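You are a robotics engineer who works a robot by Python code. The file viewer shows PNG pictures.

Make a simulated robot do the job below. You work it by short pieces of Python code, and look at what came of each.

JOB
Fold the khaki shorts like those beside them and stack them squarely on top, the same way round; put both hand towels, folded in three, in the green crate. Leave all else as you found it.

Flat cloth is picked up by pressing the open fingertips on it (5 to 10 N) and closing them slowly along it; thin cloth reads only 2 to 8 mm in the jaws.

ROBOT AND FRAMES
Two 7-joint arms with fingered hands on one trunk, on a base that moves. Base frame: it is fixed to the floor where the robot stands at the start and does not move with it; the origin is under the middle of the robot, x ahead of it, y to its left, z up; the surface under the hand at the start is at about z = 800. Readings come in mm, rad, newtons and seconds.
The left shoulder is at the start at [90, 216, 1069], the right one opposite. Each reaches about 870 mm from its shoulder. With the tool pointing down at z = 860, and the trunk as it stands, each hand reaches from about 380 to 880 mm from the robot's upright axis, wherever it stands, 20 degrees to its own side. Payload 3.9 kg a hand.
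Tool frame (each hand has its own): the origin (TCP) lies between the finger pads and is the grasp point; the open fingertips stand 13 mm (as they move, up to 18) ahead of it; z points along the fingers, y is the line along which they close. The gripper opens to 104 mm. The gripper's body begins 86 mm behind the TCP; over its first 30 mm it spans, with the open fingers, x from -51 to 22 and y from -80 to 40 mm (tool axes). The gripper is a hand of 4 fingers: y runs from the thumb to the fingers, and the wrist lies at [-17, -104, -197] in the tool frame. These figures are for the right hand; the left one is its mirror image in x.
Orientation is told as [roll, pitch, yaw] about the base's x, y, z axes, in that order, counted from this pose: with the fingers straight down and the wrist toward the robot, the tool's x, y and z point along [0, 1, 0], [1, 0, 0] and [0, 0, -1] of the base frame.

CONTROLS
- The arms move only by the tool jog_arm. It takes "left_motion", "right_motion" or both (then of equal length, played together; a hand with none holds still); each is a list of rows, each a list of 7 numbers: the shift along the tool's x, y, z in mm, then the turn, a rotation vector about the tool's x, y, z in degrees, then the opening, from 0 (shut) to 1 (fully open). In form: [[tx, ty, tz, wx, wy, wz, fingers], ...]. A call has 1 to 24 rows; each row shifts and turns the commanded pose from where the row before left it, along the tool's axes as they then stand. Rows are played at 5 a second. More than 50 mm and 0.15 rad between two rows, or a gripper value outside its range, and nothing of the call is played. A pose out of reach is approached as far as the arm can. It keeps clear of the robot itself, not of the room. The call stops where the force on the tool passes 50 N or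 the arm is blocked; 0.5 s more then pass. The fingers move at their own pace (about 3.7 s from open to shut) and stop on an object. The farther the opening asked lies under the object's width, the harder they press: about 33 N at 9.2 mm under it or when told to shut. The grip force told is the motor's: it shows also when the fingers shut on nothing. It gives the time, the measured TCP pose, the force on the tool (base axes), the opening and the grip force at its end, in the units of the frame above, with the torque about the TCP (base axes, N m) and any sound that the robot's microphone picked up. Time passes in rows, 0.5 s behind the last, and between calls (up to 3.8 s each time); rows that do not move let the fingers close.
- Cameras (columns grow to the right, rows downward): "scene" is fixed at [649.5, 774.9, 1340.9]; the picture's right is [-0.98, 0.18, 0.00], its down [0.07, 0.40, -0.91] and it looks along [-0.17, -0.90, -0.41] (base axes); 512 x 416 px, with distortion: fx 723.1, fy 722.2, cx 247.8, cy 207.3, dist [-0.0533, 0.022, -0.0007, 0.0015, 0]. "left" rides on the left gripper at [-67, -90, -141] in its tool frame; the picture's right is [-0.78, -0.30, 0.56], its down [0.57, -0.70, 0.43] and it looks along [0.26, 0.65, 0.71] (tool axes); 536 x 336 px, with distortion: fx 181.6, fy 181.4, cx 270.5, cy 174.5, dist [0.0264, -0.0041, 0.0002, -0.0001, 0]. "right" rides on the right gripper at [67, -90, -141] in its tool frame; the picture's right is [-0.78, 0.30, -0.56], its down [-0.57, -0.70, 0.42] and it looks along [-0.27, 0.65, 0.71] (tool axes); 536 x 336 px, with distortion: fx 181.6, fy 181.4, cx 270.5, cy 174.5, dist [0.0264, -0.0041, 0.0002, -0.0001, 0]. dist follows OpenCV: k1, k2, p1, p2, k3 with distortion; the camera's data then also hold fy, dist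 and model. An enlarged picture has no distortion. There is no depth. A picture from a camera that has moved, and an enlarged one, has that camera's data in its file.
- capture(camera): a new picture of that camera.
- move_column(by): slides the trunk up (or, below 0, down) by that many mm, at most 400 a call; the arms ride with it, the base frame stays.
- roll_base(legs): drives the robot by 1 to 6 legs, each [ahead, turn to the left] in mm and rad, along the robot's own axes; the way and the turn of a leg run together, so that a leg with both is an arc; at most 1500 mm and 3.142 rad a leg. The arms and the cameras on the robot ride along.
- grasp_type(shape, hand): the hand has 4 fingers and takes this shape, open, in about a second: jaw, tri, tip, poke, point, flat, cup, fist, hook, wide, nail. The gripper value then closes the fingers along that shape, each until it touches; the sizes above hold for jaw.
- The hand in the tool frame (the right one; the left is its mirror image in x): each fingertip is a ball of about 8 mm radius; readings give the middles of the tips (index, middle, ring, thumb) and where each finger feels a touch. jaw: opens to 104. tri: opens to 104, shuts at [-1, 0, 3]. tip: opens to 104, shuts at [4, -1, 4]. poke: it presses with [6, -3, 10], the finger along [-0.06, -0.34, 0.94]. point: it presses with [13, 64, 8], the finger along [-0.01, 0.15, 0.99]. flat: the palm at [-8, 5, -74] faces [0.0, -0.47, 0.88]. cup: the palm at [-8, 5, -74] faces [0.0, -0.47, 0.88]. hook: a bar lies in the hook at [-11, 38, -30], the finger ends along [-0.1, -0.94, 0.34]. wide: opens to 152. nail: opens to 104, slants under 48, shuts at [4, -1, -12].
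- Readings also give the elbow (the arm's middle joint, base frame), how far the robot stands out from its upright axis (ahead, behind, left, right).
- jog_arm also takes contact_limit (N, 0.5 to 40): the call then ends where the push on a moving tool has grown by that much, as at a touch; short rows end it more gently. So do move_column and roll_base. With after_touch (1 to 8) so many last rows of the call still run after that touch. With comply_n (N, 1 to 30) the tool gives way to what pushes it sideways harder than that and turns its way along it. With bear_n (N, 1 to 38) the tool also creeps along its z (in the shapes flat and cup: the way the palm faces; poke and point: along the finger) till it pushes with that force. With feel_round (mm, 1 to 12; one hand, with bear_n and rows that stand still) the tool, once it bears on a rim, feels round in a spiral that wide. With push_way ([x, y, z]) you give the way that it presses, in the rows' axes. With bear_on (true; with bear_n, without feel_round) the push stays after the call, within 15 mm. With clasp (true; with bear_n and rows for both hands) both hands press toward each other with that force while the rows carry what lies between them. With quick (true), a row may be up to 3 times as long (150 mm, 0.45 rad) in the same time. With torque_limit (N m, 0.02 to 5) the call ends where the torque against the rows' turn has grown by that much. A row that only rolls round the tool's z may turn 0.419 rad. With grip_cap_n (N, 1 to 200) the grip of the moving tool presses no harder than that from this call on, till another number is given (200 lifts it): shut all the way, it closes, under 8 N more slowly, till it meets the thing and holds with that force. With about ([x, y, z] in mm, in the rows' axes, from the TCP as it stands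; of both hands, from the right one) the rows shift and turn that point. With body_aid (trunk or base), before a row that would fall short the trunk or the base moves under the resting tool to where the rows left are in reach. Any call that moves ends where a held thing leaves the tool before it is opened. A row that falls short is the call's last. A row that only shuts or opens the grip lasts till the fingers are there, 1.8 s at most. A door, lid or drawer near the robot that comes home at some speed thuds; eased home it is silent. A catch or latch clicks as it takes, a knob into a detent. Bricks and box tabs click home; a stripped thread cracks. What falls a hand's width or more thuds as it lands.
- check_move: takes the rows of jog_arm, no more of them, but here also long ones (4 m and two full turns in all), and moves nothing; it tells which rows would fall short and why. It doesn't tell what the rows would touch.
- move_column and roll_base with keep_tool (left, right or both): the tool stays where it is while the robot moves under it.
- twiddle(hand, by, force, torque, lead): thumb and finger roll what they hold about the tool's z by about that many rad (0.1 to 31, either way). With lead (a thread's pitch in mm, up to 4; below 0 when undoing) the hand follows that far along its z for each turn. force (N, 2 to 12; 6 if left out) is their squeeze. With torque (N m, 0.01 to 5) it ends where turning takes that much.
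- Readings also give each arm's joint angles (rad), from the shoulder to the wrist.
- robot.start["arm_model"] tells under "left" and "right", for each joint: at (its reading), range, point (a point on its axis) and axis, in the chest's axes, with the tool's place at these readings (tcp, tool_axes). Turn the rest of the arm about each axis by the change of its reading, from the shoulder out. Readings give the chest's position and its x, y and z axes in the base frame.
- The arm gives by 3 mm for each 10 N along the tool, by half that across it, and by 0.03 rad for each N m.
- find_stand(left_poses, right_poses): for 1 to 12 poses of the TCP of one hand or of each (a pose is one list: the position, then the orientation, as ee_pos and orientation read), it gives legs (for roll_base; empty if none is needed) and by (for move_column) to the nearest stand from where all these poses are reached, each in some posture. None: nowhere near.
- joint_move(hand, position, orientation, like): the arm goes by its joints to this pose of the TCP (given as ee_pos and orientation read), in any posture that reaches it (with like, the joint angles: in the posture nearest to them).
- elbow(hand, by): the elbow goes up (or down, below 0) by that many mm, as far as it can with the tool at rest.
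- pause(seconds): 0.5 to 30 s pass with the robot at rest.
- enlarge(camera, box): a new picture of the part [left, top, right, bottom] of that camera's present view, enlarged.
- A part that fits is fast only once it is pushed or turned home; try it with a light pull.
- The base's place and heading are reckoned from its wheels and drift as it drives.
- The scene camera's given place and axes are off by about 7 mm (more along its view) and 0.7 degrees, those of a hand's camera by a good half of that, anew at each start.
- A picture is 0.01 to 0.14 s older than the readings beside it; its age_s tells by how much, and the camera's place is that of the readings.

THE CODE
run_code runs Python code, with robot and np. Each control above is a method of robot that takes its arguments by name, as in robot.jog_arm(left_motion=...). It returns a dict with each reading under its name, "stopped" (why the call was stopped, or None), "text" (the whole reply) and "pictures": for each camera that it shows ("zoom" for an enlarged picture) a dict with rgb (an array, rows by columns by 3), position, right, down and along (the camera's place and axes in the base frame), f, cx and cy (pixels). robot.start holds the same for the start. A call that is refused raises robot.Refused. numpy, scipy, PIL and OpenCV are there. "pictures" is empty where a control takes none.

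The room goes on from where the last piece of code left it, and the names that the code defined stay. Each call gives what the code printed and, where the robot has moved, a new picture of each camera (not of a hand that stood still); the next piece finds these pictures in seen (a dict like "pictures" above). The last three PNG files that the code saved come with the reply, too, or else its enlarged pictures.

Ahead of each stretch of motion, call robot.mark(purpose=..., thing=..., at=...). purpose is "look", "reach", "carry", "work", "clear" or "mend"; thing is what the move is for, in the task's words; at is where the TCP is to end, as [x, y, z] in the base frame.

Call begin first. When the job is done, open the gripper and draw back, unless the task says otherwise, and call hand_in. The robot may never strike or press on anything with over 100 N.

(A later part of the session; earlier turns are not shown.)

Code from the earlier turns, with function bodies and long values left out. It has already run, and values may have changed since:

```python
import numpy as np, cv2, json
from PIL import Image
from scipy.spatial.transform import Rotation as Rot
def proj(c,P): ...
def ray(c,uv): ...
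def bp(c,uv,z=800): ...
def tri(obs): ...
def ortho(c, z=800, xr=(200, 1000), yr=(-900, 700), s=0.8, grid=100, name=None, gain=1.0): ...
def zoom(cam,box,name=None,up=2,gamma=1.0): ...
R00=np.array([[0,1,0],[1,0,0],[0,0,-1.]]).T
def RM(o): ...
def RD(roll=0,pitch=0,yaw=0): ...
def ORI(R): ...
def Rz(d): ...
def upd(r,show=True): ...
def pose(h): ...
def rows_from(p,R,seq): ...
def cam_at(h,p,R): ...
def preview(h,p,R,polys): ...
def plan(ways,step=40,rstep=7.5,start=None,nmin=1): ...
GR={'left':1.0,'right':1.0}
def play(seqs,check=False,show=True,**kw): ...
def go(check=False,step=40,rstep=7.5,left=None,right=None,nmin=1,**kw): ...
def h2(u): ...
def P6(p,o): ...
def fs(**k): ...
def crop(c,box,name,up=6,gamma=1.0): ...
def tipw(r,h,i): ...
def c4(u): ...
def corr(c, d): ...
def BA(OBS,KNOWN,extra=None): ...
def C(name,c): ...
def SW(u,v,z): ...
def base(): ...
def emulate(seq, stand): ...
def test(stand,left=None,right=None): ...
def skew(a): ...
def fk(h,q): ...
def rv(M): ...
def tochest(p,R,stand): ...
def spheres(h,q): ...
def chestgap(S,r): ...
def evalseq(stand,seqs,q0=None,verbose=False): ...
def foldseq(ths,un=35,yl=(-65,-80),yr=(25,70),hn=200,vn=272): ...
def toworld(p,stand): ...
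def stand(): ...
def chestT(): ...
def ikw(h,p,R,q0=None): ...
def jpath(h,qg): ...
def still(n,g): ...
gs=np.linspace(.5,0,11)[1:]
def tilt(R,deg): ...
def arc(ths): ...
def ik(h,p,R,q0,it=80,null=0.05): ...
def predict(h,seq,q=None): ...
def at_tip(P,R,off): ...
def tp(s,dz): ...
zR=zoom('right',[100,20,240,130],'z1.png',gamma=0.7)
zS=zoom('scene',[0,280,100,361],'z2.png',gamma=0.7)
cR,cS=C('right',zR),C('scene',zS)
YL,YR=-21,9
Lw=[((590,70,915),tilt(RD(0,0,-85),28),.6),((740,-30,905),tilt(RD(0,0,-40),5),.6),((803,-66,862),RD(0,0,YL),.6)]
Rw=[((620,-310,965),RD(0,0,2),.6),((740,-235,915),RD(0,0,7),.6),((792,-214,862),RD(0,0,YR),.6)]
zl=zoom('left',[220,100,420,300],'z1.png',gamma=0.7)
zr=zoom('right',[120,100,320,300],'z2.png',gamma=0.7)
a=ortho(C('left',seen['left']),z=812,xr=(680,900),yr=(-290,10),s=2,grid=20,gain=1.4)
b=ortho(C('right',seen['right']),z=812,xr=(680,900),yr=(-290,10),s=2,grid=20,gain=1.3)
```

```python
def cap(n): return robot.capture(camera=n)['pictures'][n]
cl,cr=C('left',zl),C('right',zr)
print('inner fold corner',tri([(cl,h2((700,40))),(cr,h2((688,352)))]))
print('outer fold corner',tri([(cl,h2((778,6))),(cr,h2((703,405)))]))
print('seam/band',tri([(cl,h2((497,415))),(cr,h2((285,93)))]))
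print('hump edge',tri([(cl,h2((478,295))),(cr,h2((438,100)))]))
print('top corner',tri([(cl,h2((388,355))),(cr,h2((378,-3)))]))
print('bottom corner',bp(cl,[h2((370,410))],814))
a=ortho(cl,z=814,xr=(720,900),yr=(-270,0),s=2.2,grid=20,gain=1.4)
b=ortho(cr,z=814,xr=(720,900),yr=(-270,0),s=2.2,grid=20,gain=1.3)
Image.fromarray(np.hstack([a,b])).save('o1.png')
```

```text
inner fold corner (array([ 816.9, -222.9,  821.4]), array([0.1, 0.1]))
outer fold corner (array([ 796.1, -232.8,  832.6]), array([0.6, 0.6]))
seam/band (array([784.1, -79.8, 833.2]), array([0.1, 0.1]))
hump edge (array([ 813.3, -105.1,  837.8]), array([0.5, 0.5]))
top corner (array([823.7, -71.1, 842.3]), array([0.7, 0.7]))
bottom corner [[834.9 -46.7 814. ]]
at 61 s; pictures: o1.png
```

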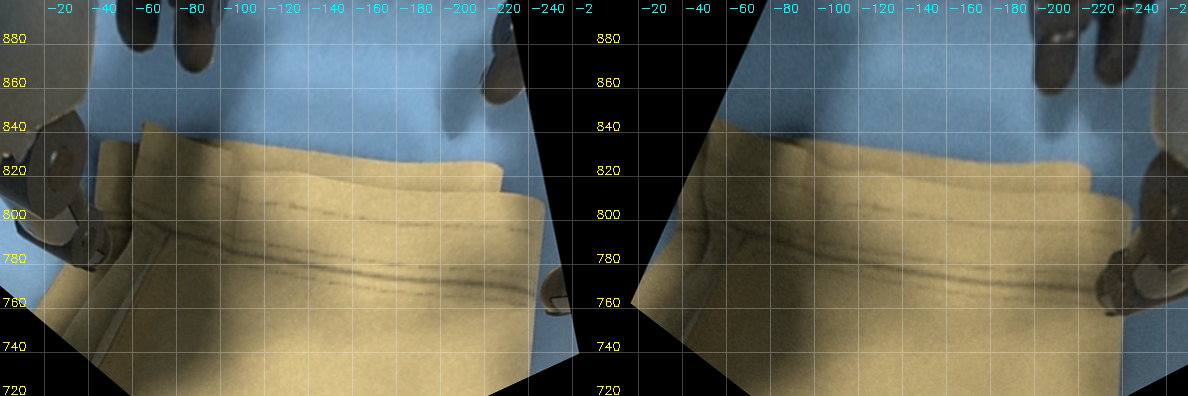

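```python
robot.mark(purpose='reach',thing='waistband of the khaki shorts',at=[820,-86,815])
r=go(left=[((819,-84,845),tilt(RD(0,0,YL),4),.5),((821,-86,824),tilt(RD(0,0,YL),5),.5)],right=[((803,-208,845),tilt(RD(0,0,YR),4),.5),((805,-207,824),tilt(RD(0,0,YR),5),.5)],step=9)
r=upd(robot.jog_arm(left_motion=still(5,.5),right_motion=still(5,.5),bear_n=6))
print(r.get('left_touch'),r.get('right_touch'),r['left_moment'],r['right_moment'])
zl=zoom('left',[220,100,420,300],'z1.png',gamma=0.6);zr=zoom('right',[120,100,320,300],'z2.png',gamma=0.6)
```

```text
t 63.3 stopped: None
  left [820.5, -86.3, 824.5] [0.1, 4.9, -21.0] F [0.3, -0.3, -0.2] w 51.9 gf 0.1
  right [804.6, -207.3, 824.2] [0.2, 4.9, 9.2] F [-0.1, -0.1, 0.3] w 51.9 gf 0.1
t 65.0 stopped: None
  left [819.3, -85.8, 813.1] [0.2, 4.8, -21.1] F [0.7, -0.2, 1.1] w 51.9 gf 0.0
  right [804.9, -207.5, 818.3] [0.2, 4.2, 9.1] F [-0.2, -1.7, 6.3] w 51.5 gf 0.1
[None, [9.3, 32.7, 12.3], None, None] [[13.9, 34.4, 13.6], None, None, None] [-0.03, 0.02, -0.03] [0.12, -0.14, -0.03]
at 65 s; pictures: scene, right, left, z1.png, z2.png
```

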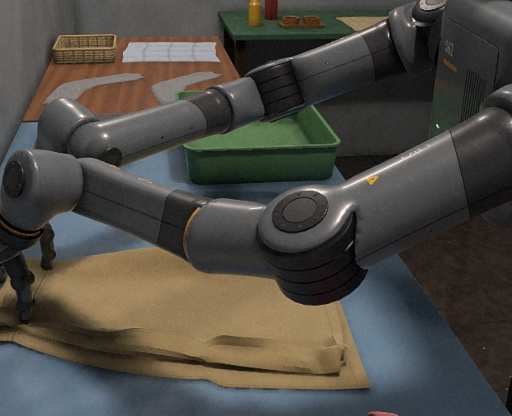

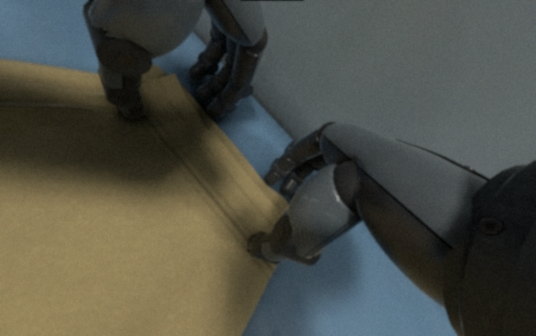

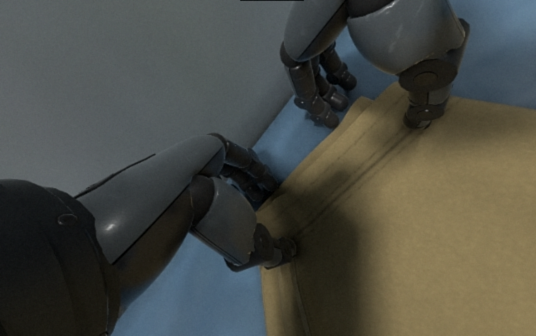

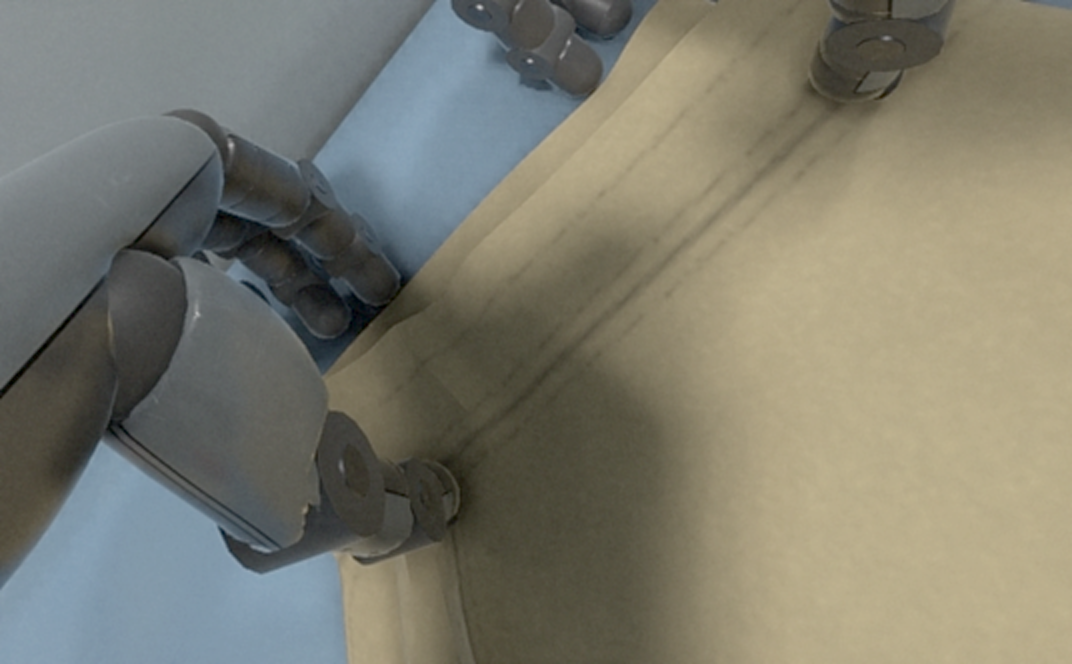

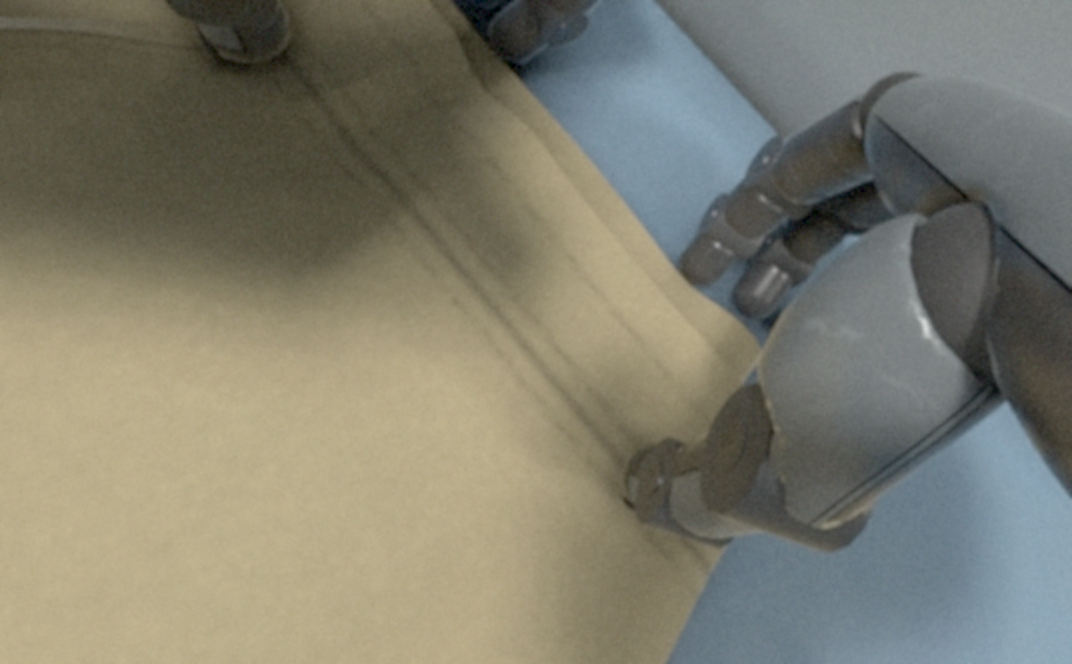

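```python
robot.mark(purpose='work',thing='pinch the waistband of the khaki shorts',at=[795,-77,813])
rows=still(2,.5)+[[0,-2.6,0.2,0,0,0,float(g)] for g in gs]+still(3,0)
r=upd(robot.jog_arm(left_motion=rows,right_motion=rows,bear_n=6));GR.update(left=0,right=0)
print(r['left_fingertips'],r['right_fingertips'])
zl=zoom('left',[220,100,420,300],'z1.png',gamma=0.6);zr=zoom('right',[120,100,320,300],'z2.png',gamma=0.6)
```

```text
t 68.6 stopped: None
  left [794.2, -79.9, 812.7] [-0.3, 4.4, -21.4] F [1.3, -7.3, 5.8] w 11.3 gf 33.1
  right [779.2, -207.7, 817.2] [0.3, 4.5, 9.5] F [2.9, 5.2, 7.2] w 6.2 gf 32.8
[[-7.6, 15.4, 4.1], [10.5, 16.7, 4.1], [30.2, 9.3, 1.5], [-1.5, -2.3, -1.3]] [[7.9, 12.2, 3.3], [-11.4, 10.8, 4.1], [-29.8, 4.9, 1.0], [-0.5, -5.1, -0.7]]
at 69 s; pictures: scene, right, left, z1.png, z2.png
```

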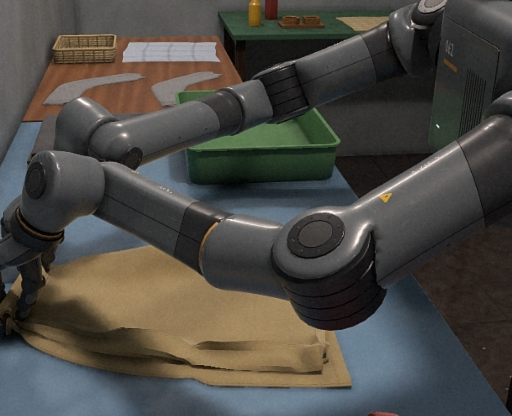

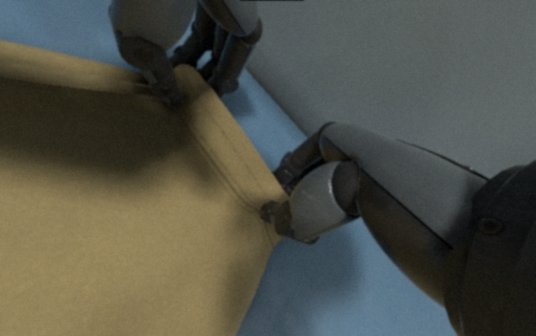

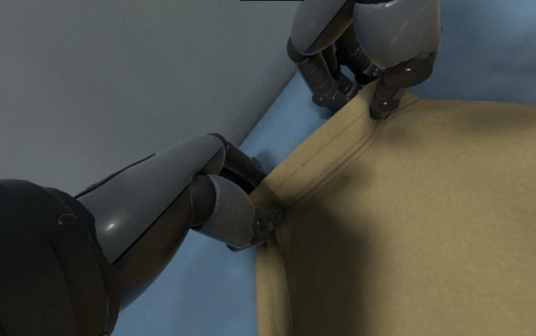

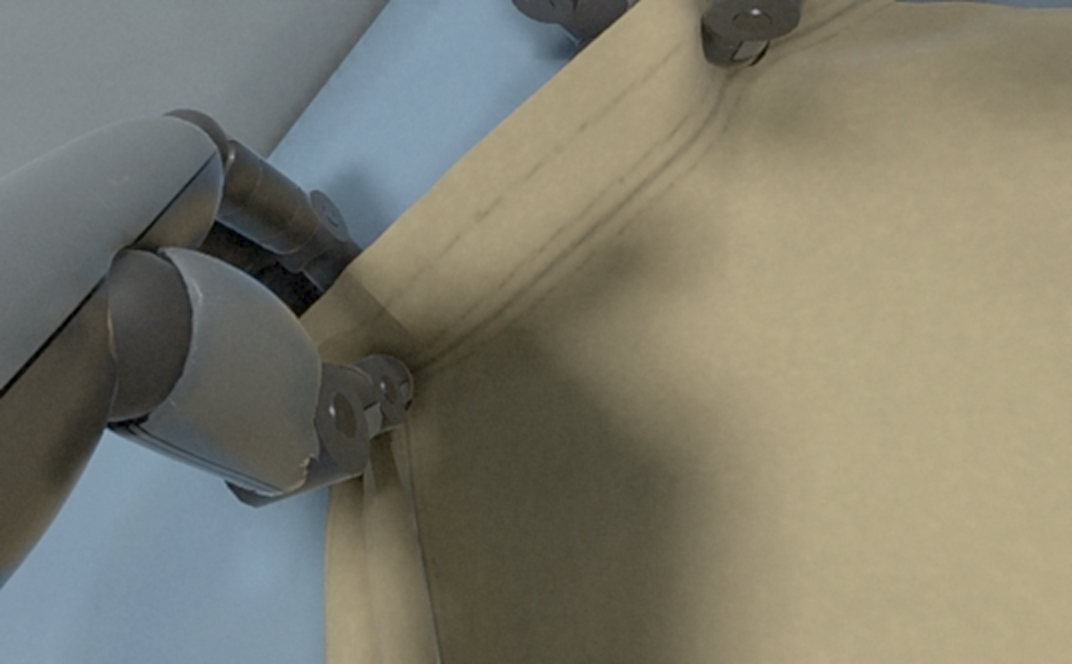

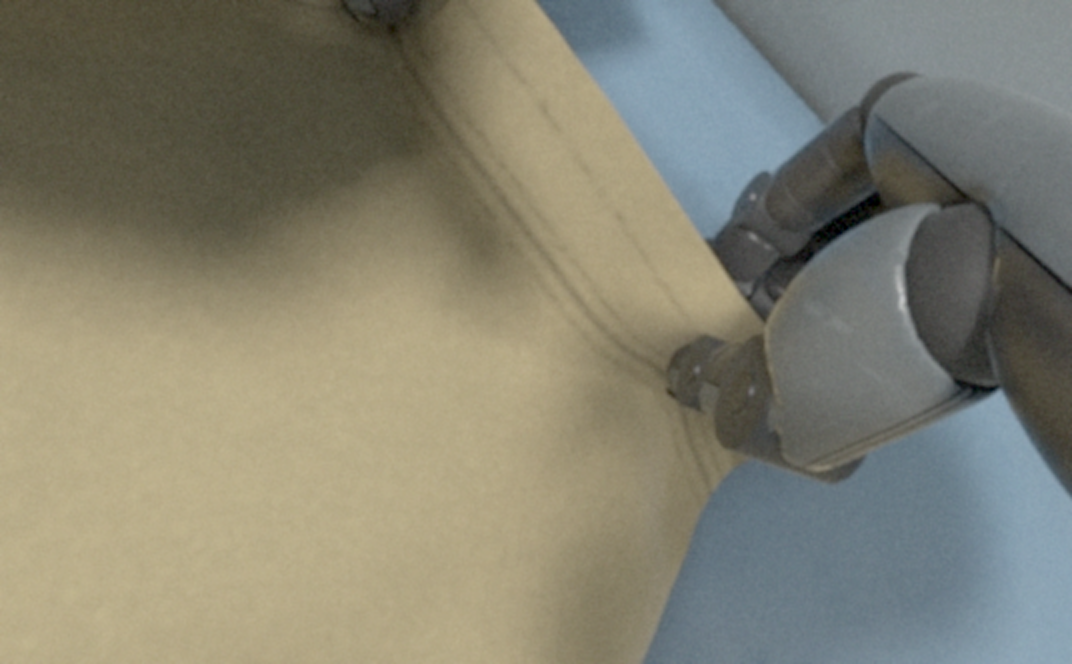

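```python
def Ry(d): return Rot.from_euler('y',d,degrees=True).as_matrix()
def pair(ways,h,toe=15,g=0):
    L=[];R_=[]
    for w in ways:
        M,psi,phi=w[:3];hh=w[3] if len(w)>3 else h
        F=Rz(psi)@Ry(-phi);e=Rz(psi)@np.array([0,hh,0.])
        L.append((np.asarray(M,float)+e,F@Rz(-toe)@R00,g));R_.append((np.asarray(M,float)-e,F@Rz(toe)@R00,g))
    return dict(left=L,right=R_)
HS=61
W1=[((783,-144,835),-6.7,-3),((745,-140,900),-6.7,3),((705,-135,990),-6.7,10)]
W2=[((660,-130,1150),-7,25),((640,-125,1380),-8,40)]
go(**pair(W1+W2,HS),check=True)
robot.mark(purpose='carry',thing='khaki shorts by the waistband',at=[640,-125,1380])
r=go(**pair(W1,HS),step=22)
zoom('scene',[0,130,250,333],'z1.png',gamma=0.7);
```

```text
15 rows; every row is in reach
left fingertips at the last pose, as now bent (base frame): [[662.0, -81.0, 1380.0], [670.0, -64.0, 1385.0], [669.0, -43.0, 1386.0], [649.0, -67.0, 1374.0]]
right fingertips at the last pose, as now bent (base frame): [[647.0, -177.0, 1380.0], [647.0, -196.0, 1382.0], [641.0, -215.0, 1384.0], [631.0, -187.0, 1374.0]]
t 71.4 stopped: None
  left [713.1, -73.0, 985.1] [2.8, -9.2, -21.8] F [0.4, -2.1, -0.9] w 9.8 gf 33.1
  right [698.1, -198.7, 986.1] [-2.8, -9.1, 8.1] F [0.4, 1.1, -0.2] w 4.3 gf 32.8
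at 72 s; pictures: scene, right, left, z1.png
```

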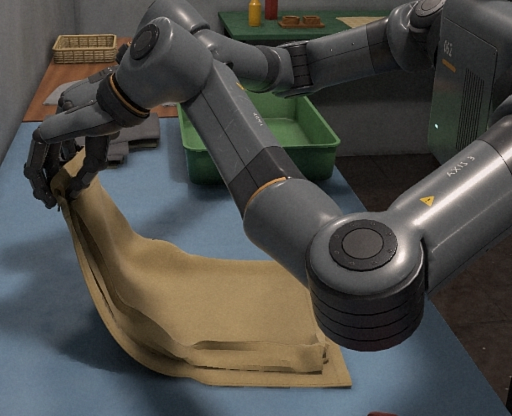

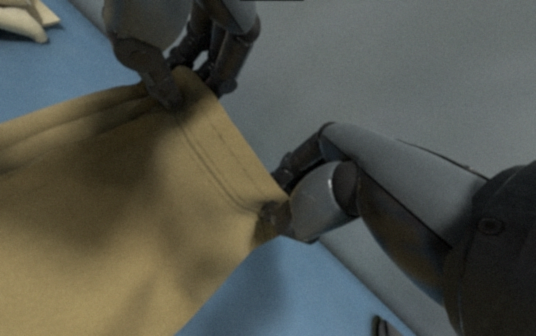

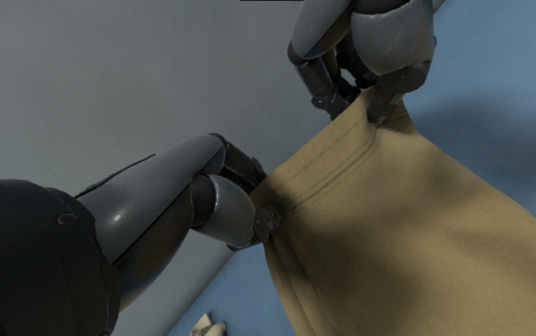

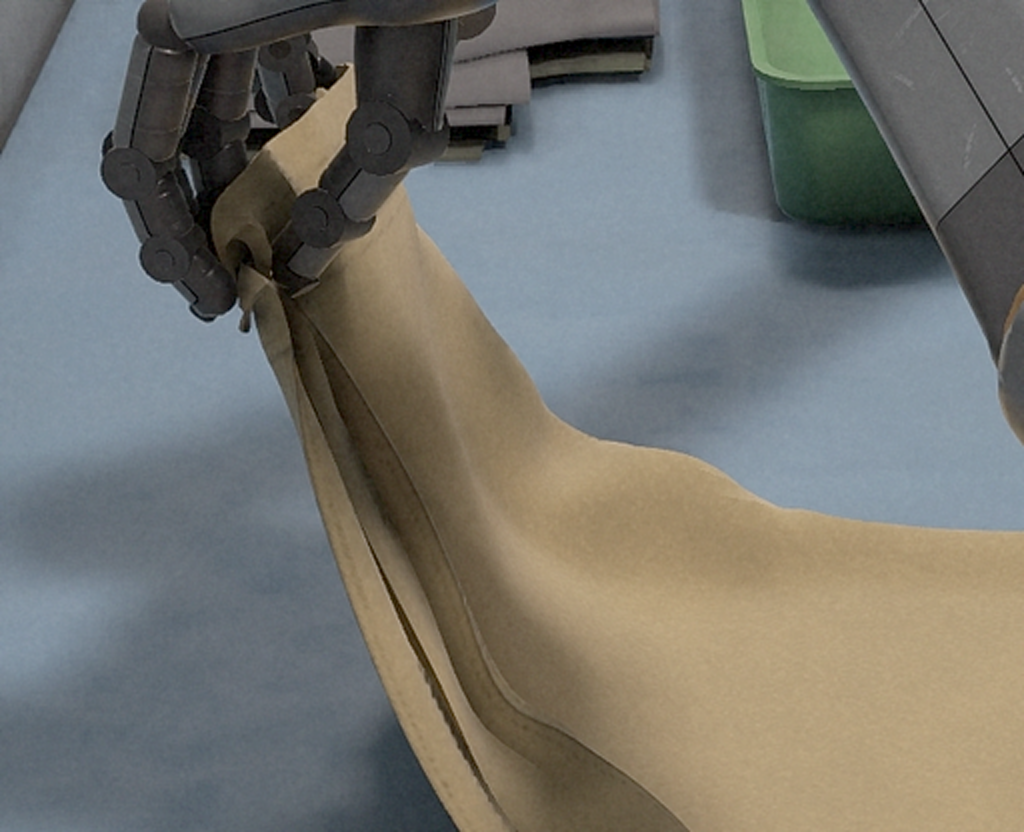

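```python
HS=61.5
r=go(**pair(W2,HS),step=28)
print(r['left_fingertips'],r['right_fingertips'],r['left_joint angles'],r['right_joint angles'])
```

```text
t 75.0 stopped: None
  left [648.1, -65.9, 1380.0] [12.7, -38.5, -27.4] F [1.1, 0.3, -1.3] w 9.4 gf 32.9
  right [631.6, -186.5, 1379.9] [-12.5, -38.4, 11.6] F [-0.3, 0.2, 0.1] w 4.3 gf 32.6
[[-8.9, 16.0, 4.1], [11.3, 15.6, 4.2], [30.2, 8.7, -0.2], [-1.2, -1.8, -1.1]] [[8.5, 13.4, 4.0], [-11.4, 10.8, 4.1], [-29.5, 4.8, 1.5], [-0.1, -3.7, -0.2]] [1.545, 0.815, -0.538, 2.009, 0.705, -1.702, 0.805] [1.508, 0.866, -0.499, 2.03, 0.752, -1.665, 0.777]
at 75 s; pictures: scene, right, left
```

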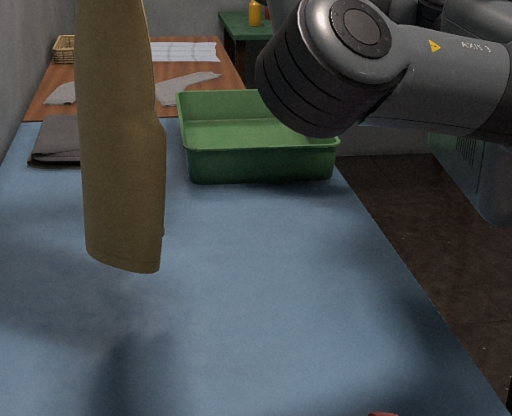

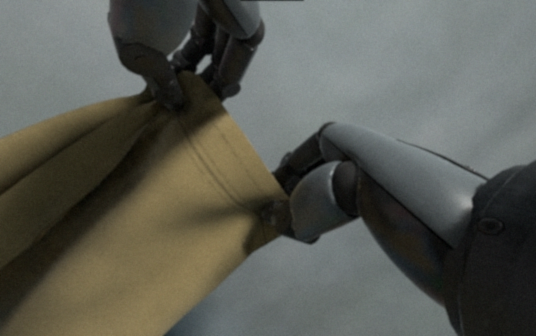

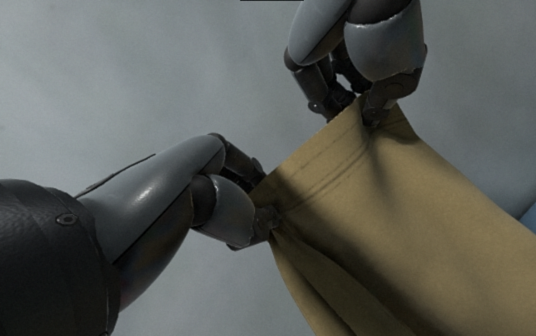

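```python
zs1=zoom('scene',[0,0,350,284],'z1.png',gamma=0.6);zr=zoom('right',[0,60,320,336],'z2.png',gamma=0.6);zl=zoom('left',[220,80,536,336],'z3.png',gamma=0.6)
cs=C('scene',seen['scene'])
def bpy(c,uv,y):
    d=ray(c,uv);p=np.asarray(c['position']);return np.round(p+d*((y-p[1])/d[:,1])[:,None],1)
print(bpy(cs,[(86,250),(120,267),(158,272),(165,130),(78,50),(145,10)],-30))
```

```text
[[ 695.1  -30.   934.2]
 [ 655.9  -30.   907. ]
 [ 609.4  -30.   895.5]
 [ 592.8  -30.  1081.6]
 [ 683.1  -30.  1177.6]
 [ 608.9  -30.  1218. ]]
at 81 s; pictures: z1.png, z2.png, z3.png
```

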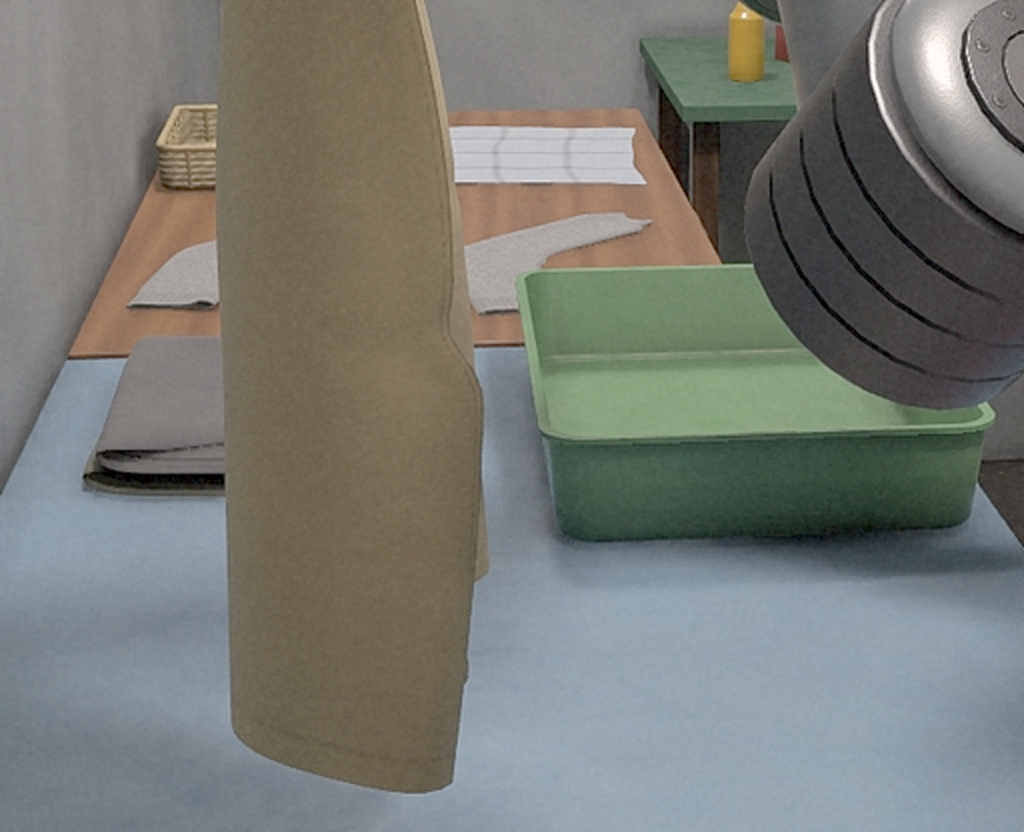

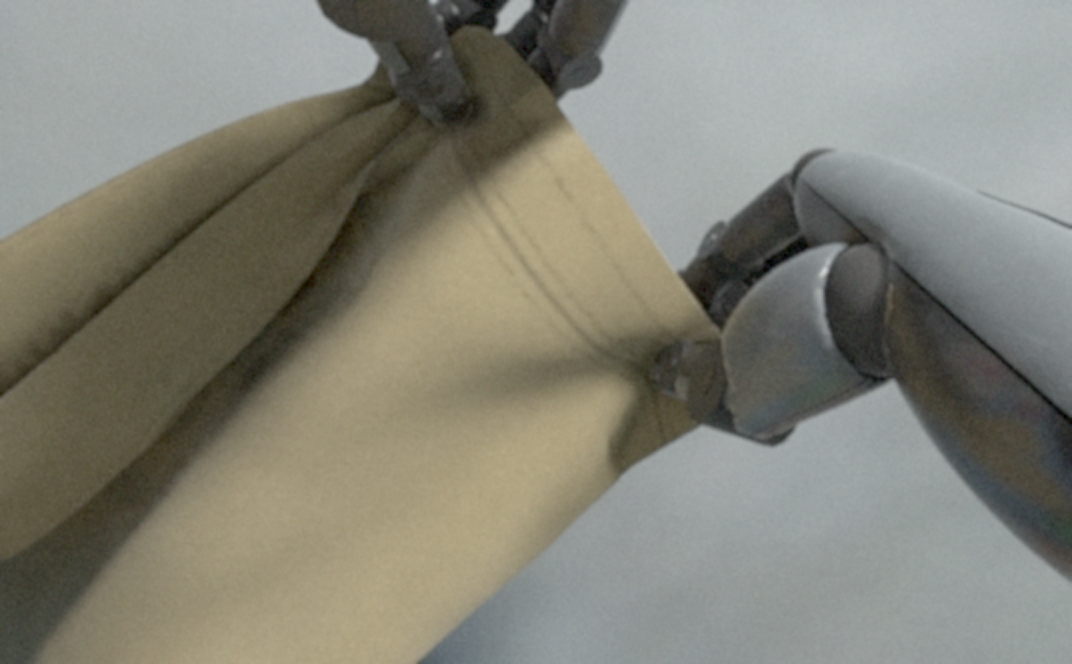

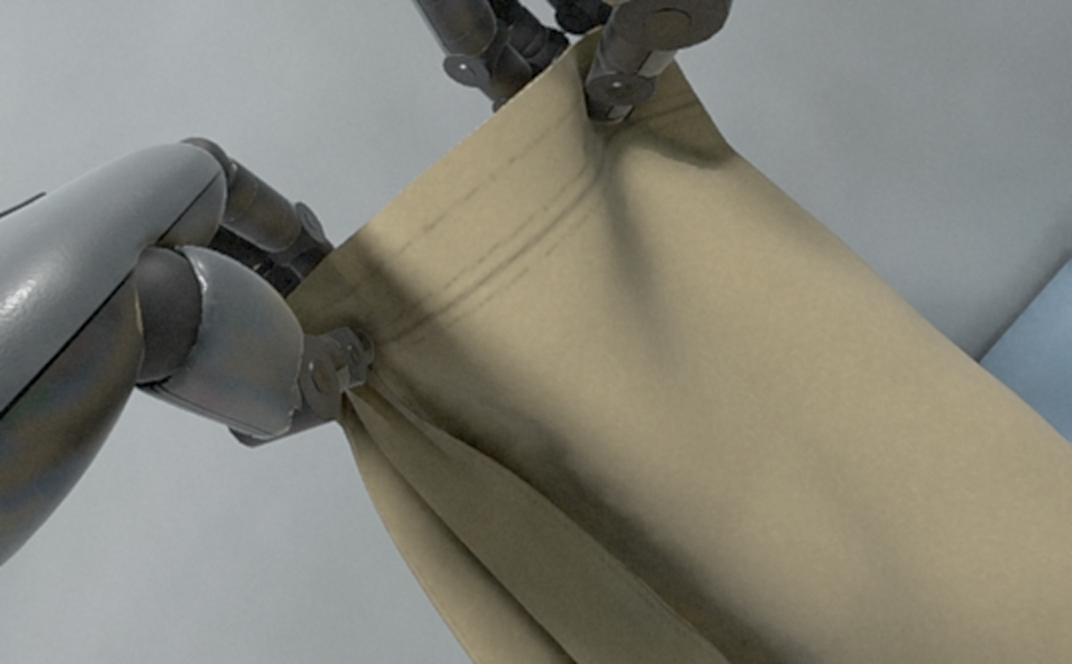

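```python
def Rx(d): return Rot.from_euler('x',d,degrees=True).as_matrix()
def pair(ways,h=None,toe=15,g=0):
    L=[];R_=[]
    for w in ways:
        M,psi,phi=w[:3];rho=w[3] if len(w)>3 else 0;hh=w[4] if len(w)>4 else h
        B=Rz(psi)@Rx(rho);F=B@Ry(-phi);e=B@np.array([0,hh,0.])
        L.append((np.asarray(M,float)+e,F@Rz(-toe)@R00,g));R_.append((np.asarray(M,float)-e,F@Rz(toe)@R00,g))
    return dict(left=L,right=R_)
robot.mark(purpose='carry',thing='khaki shorts by the waistband',at=[648,-66,1367])
r=upd(robot.move_column(by=170,keep_tool='both'))
W=[((640,-125,1380),-8,8,-14)]
go(**pair(W,HS),check=True)
r=go(**pair(W,HS),step=20,rstep=4.5)
print(r['left_joint angles'],r['right_joint angles'])
```

```text
t 83.8 stopped: None
  left [648.8, -65.7, 1378.4] [12.4, -38.4, -27.3] F [0.6, -0.1, -1.1] w 9.4 gf 33.8
  right [632.1, -186.1, 1378.7] [-12.4, -38.4, 11.5] F [0.0, 0.0, -0.4] w 4.3 gf 32.9
5 rows; every row is in reach
left fingertips at the last pose, as now bent (base frame): [[660.0, -80.0, 1367.0], [667.0, -63.0, 1364.0], [668.0, -42.0, 1362.0], [646.0, -66.0, 1367.0]]
right fingertips at the last pose, as now bent (base frame): [[643.0, -175.0, 1391.0], [643.0, -194.0, 1396.0], [638.0, -212.0, 1403.0], [627.0, -185.0, 1396.0]]
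t 86.8 stopped: None
  left [648.5, -65.9, 1366.3] [-11.6, -11.2, -20.8] F [0.5, -0.3, -1.2] w 9.0 gf 32.7
  right [631.4, -183.8, 1395.8] [-15.5, -4.0, 8.6] F [0.2, 0.0, -1.4] w 3.9 gf 33.0
[1.141, 0.777, -0.407, 2.108, 1.005, -1.714, 1.005] [1.569, 0.894, -0.777, 1.948, 1.159, -1.843, 0.838]
at 87 s; pictures: scene, right, left
```

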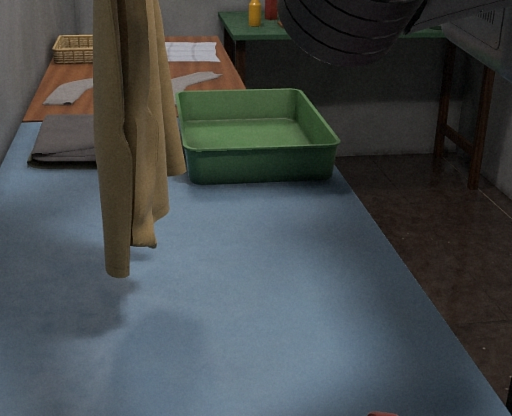

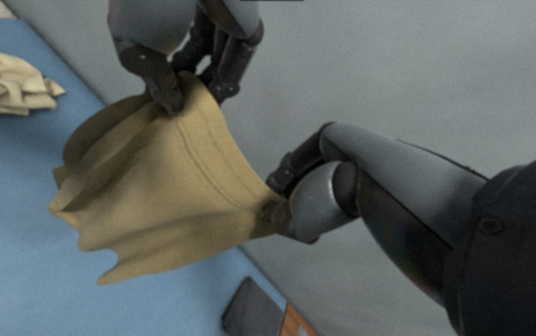

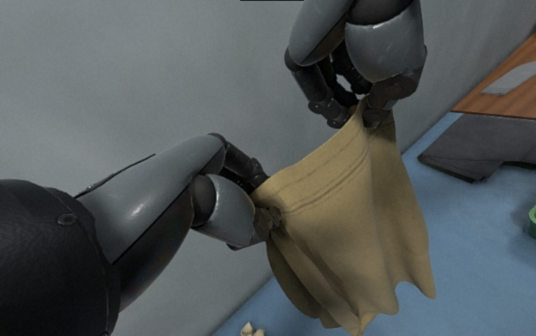

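```python
zs1=zoom('scene',[0,0,350,284],'z1.png',gamma=0.6);zr=zoom('right',[20,70,300,300],'z2.png',gamma=0.6);zl=zoom('left',[230,90,490,336],'z3.png',gamma=0.6)
```

```text
at 89 s; pictures: z1.png, z2.png, z3.png
```

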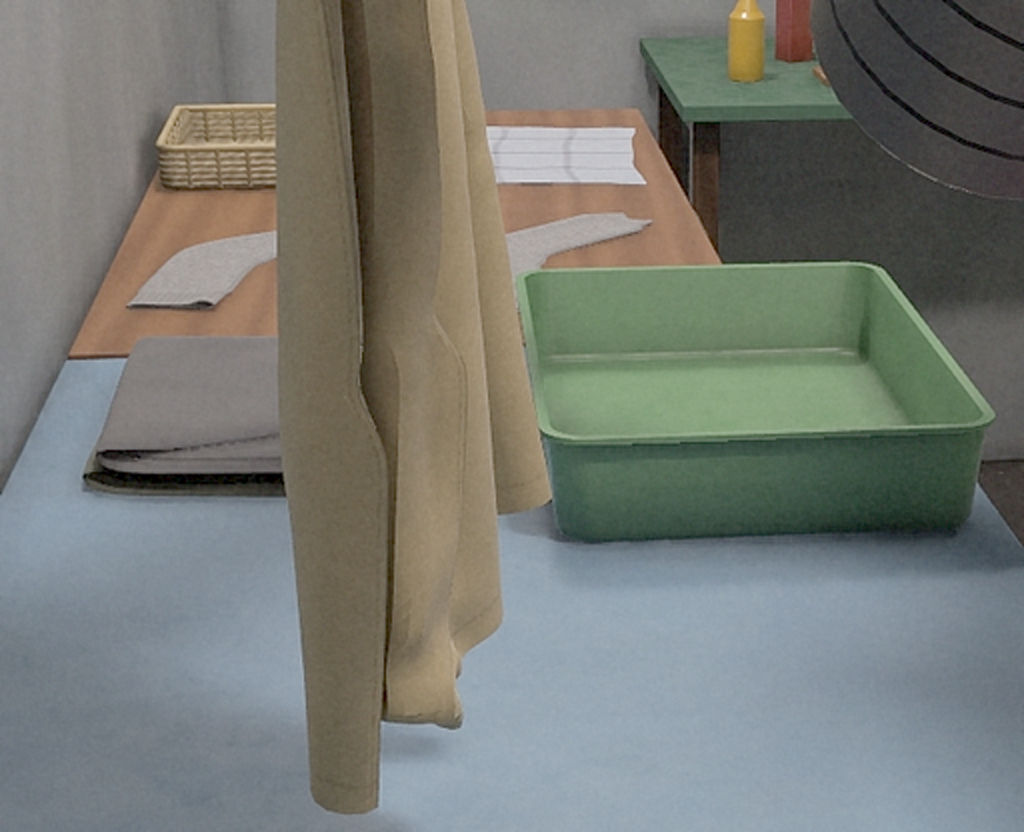

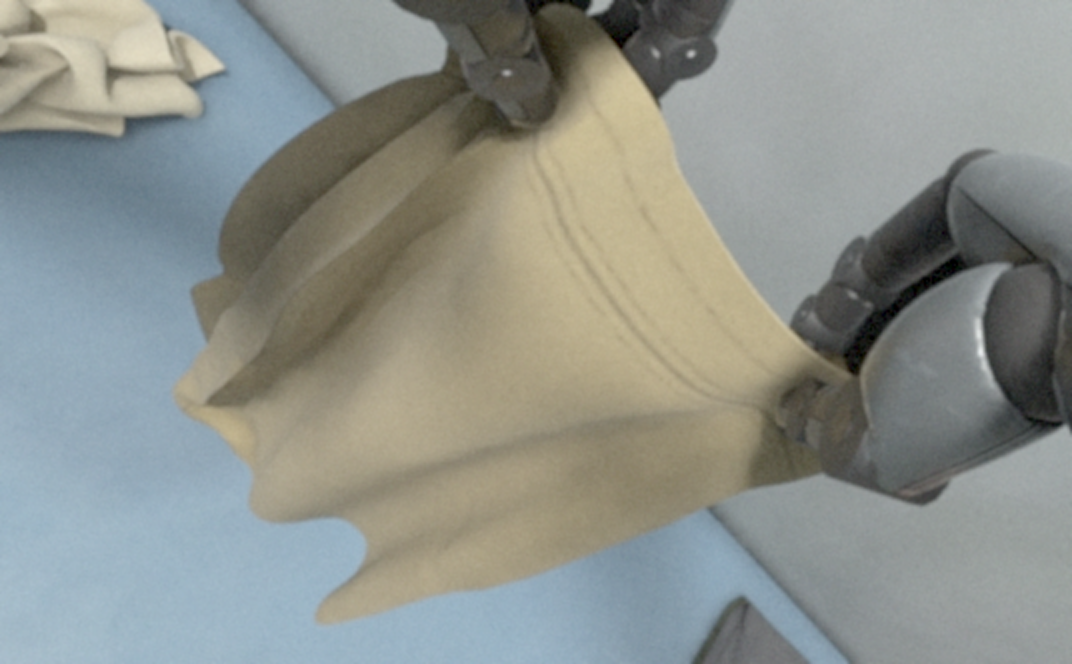

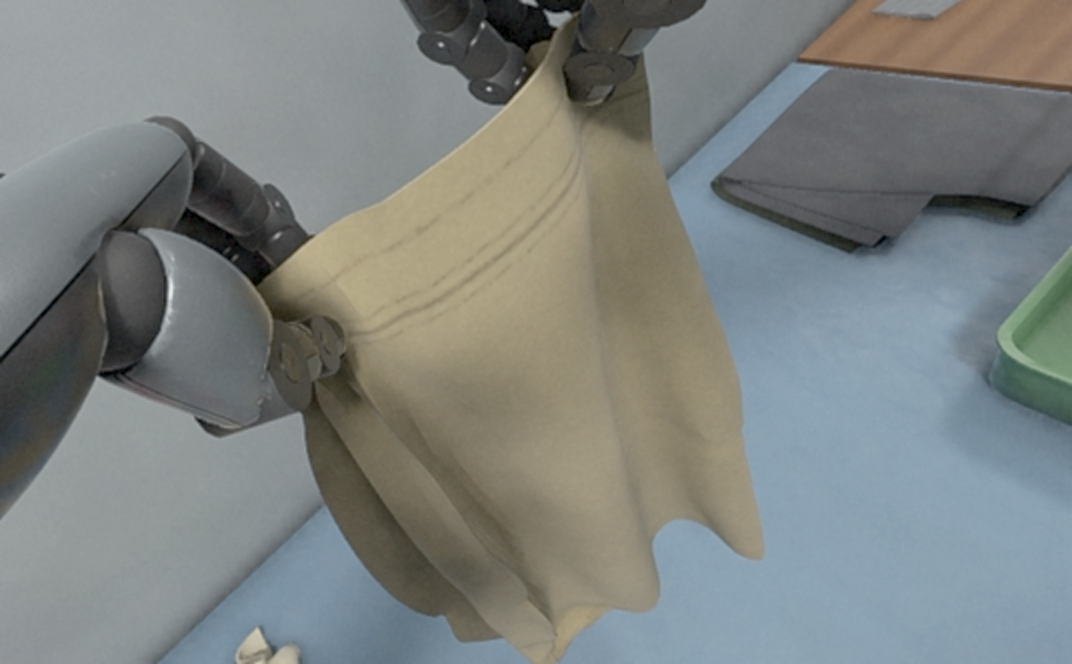

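```python
robot.mark(purpose='carry',thing='khaki shorts to the stack of folded shorts',at=[620,-760,1406])
r=upd(robot.move_column(by=40))
r=upd(robot.roll_base(legs=[[-70,-1.45],[700,0],[60,1.47]]))
print(r['text'])
```

```text
t 89.7 stopped: None
  left [649.0, -65.9, 1405.5] [-11.6, -11.1, -20.8] F [0.6, 0.3, -1.3] w 9.0 gf 33.3
  right [632.2, -183.8, 1435.4] [-15.5, -4.0, 8.5] F [-0.1, 0.3, -1.1] w 3.9 gf 33.2
t 105.5 stopped: stopped in leg 3: the robot was blocked (the scanner: something stands in the base's way); the commanded pose is now the measured one
  left [641.6, -776.9, 1406.4] [-11.6, -11.2, -22.8] F [0.0, -1.6, -0.9] w 8.2 gf 32.8
  right [620.4, -894.1, 1435.9] [-15.3, -3.9, 6.7] F [0.4, 1.0, -1.0] w 2.0 gf 33.1
time: 105.5
left_ee_pos: [641.6, -776.9, 1406.4]
left_orientation: [-0.203, -0.195, -0.398]
left_force: [0.0, -1.6, -0.9]
left_moment: [0.06, 0.04, 0.0]
left_gripper_width: 8.2
left_grip_force: 32.8
left_shape: jaw
left_fingertips: [[-7.5, 13.8, 4.2], [11.3, 15.6, 4.2], [30.2, 8.7, -0.2], [0.0, -2.5, -1.5]]
left_joint angles: [1.154, 0.785, -0.412, 2.103, 1.019, -1.709, 1.009]
left_elbow: [485.0, -433.1, 1317.9]
right_ee_pos: [620.4, -894.1, 1435.9]
right_orientation: [-0.267, -0.068, 0.117]
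right_force: [0.4, 1.0, -1.0]
right_moment: [0.05, 0.06, 0.01]
right_gripper_width: 2.0
right_grip_force: 33.1
right_shape: jaw
right_fingertips: [[8.4, 10.9, 4.1], [-11.4, 10.8, 4.1], [-29.7, 3.1, 0.5], [-2.1, -4.0, 0.9]]
right_joint angles: [1.581, 0.901, -0.784, 1.941, 1.173, -1.836, 0.838]
right_elbow: [358.0, -1133.0, 1431.9]
trunk travel left (down, up): [-799.0, 141.0]
robot x, y, heading: [82.0, -730.4, -0.185]
stands out: [610.0, 240.0, 440.0, 420.0]
chest position: [87.0, -728.0, 1346.2]
chest axes: [[0.9833, -0.182, -0.0005], [0.182, 0.9833, 0.0], [0.0005, -0.0001, 1.0]]
stops so far: 1
stopped in leg 3: the robot was blocked (the scanner: something stands in the base's way); the commanded pose is now the measured one
at 105 s; pictures: scene, right, left
```

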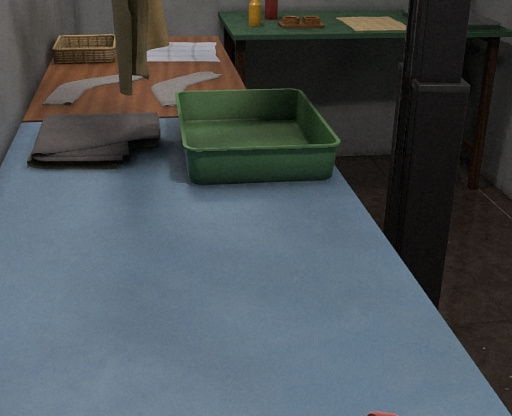

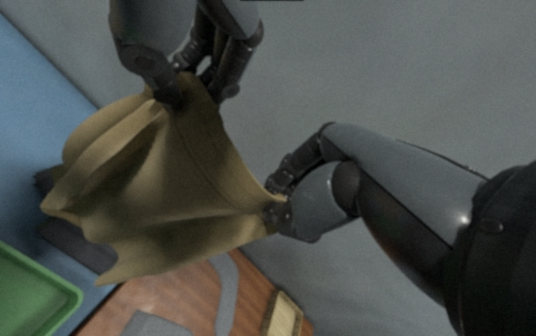

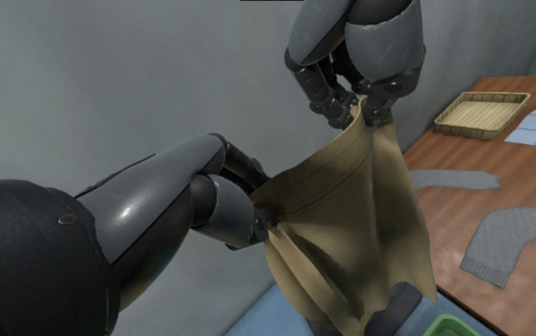

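```python
zr=zoom('right',[0,130,290,336],'z1.png',gamma=0.6);zl=zoom('left',[230,90,490,336],'z2.png',gamma=0.6)
a=ortho(C('right',zr),z=822,xr=(400,920),yr=(-1100,-560),s=1.15,grid=50,gain=1.5)
b=ortho(C('right',zr),z=880,xr=(400,920),yr=(-1100,-560),s=1.15,grid=50,gain=1.5)
Image.fromarray(np.hstack([a,b])).save('o1.png')
```

```text
at 105 s; pictures: z1.png, z2.png, o1.png
```

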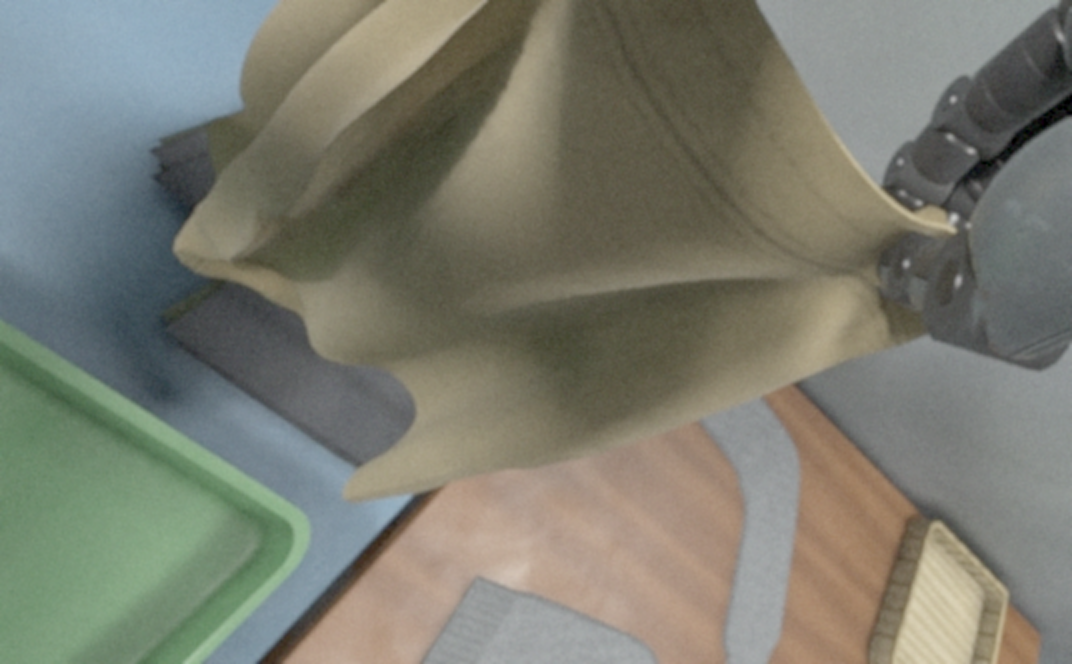

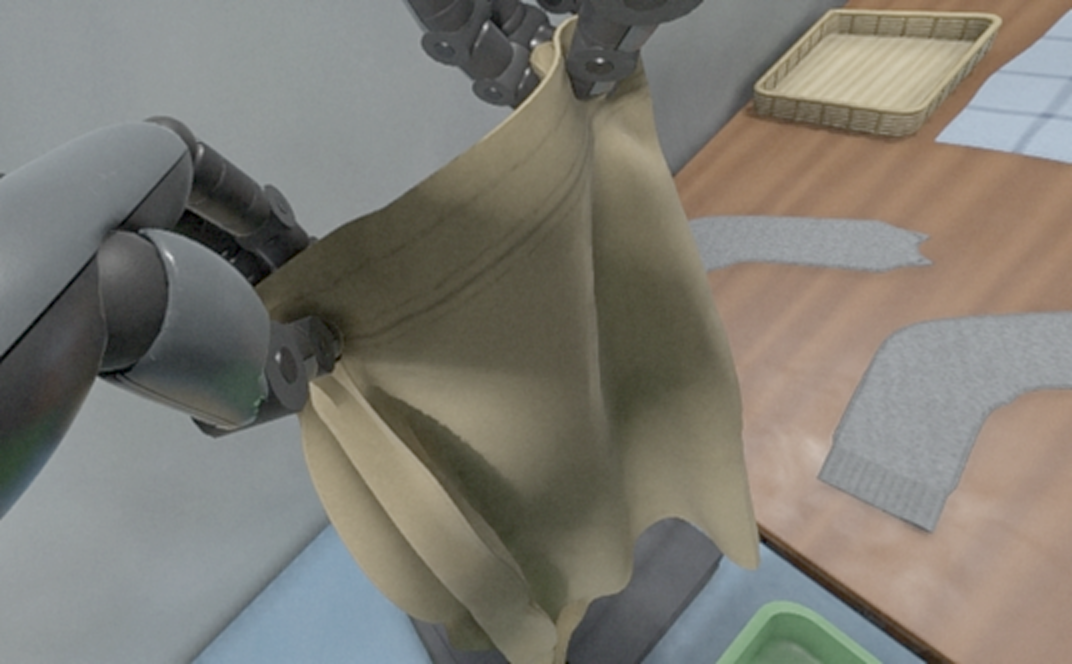

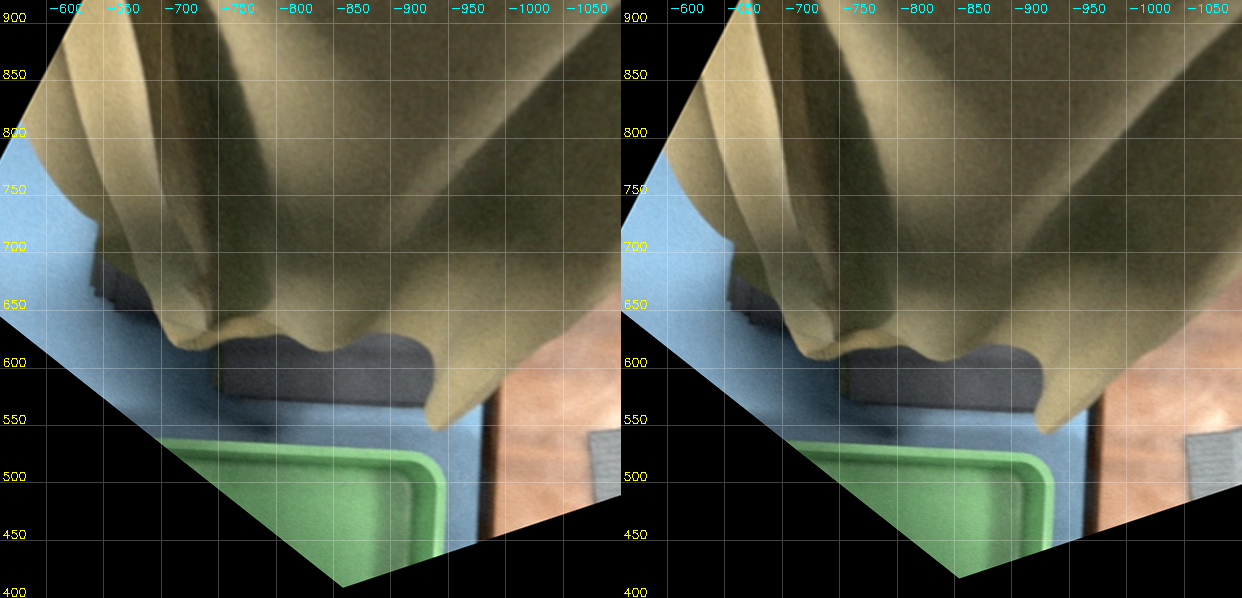

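```python
AS=-2.6;uS=Rz(AS)@np.array([1,0,0.]);Hm=np.array([649,-853,826.])
def lay(s,rho,phi=8,dz=8,dx=0,dy=0):
    l=433-s;psi=AS-rho;e=Rz(psi)@np.array([0,1,0.])
    M=Hm+s*uS+l*np.sin(np.radians(rho))*e+np.array([dx,dy,l*np.cos(np.radians(rho))+dz])
    return (M,psi,phi,-rho)
HS=61
Wa=[lay(-50,12,dz=105,dx=-5)]
Wb=[lay(-50,12,dz=8),lay(0,12),lay(70,9)]
Wc=[lay(125,5),lay(178,0,12)]
Wd=[((800,-860,1060),AS,20,0),((720,-856,1000),AS,32,0),((615,-851,912),AS,48,0)]
print([np.round(w[0]).tolist() for w in Wa+Wb+Wc])
pp=pair(Wb+Wc+Wd,HS);s_=stand()
print(test((s_[0],s_[1],s_[2],-85),pp['left'],pp['right']))
```

```text
[[619.0, -754.0, 1403.0], [624.0, -754.0, 1306.0], [672.0, -766.0, 1258.0], [730.0, -801.0, 1193.0], [777.0, -832.0, 1141.0], [827.0, -861.0, 1089.0]]
every row is in reach
left fingertips at the last pose, as now bent (base frame): [[627.0, -802.0, 1003.0], [633.0, -785.0, 1008.0], [629.0, -764.0, 1009.0], [615.0, -789.0, 997.0]]
right fingertips at the last pose, as now bent (base frame): [[621.0, -903.0, 1001.0], [624.0, -921.0, 1004.0], [619.0, -941.0, 1004.0], [610.0, -916.0, 994.0]]
at 105 s; pictures: scene
```

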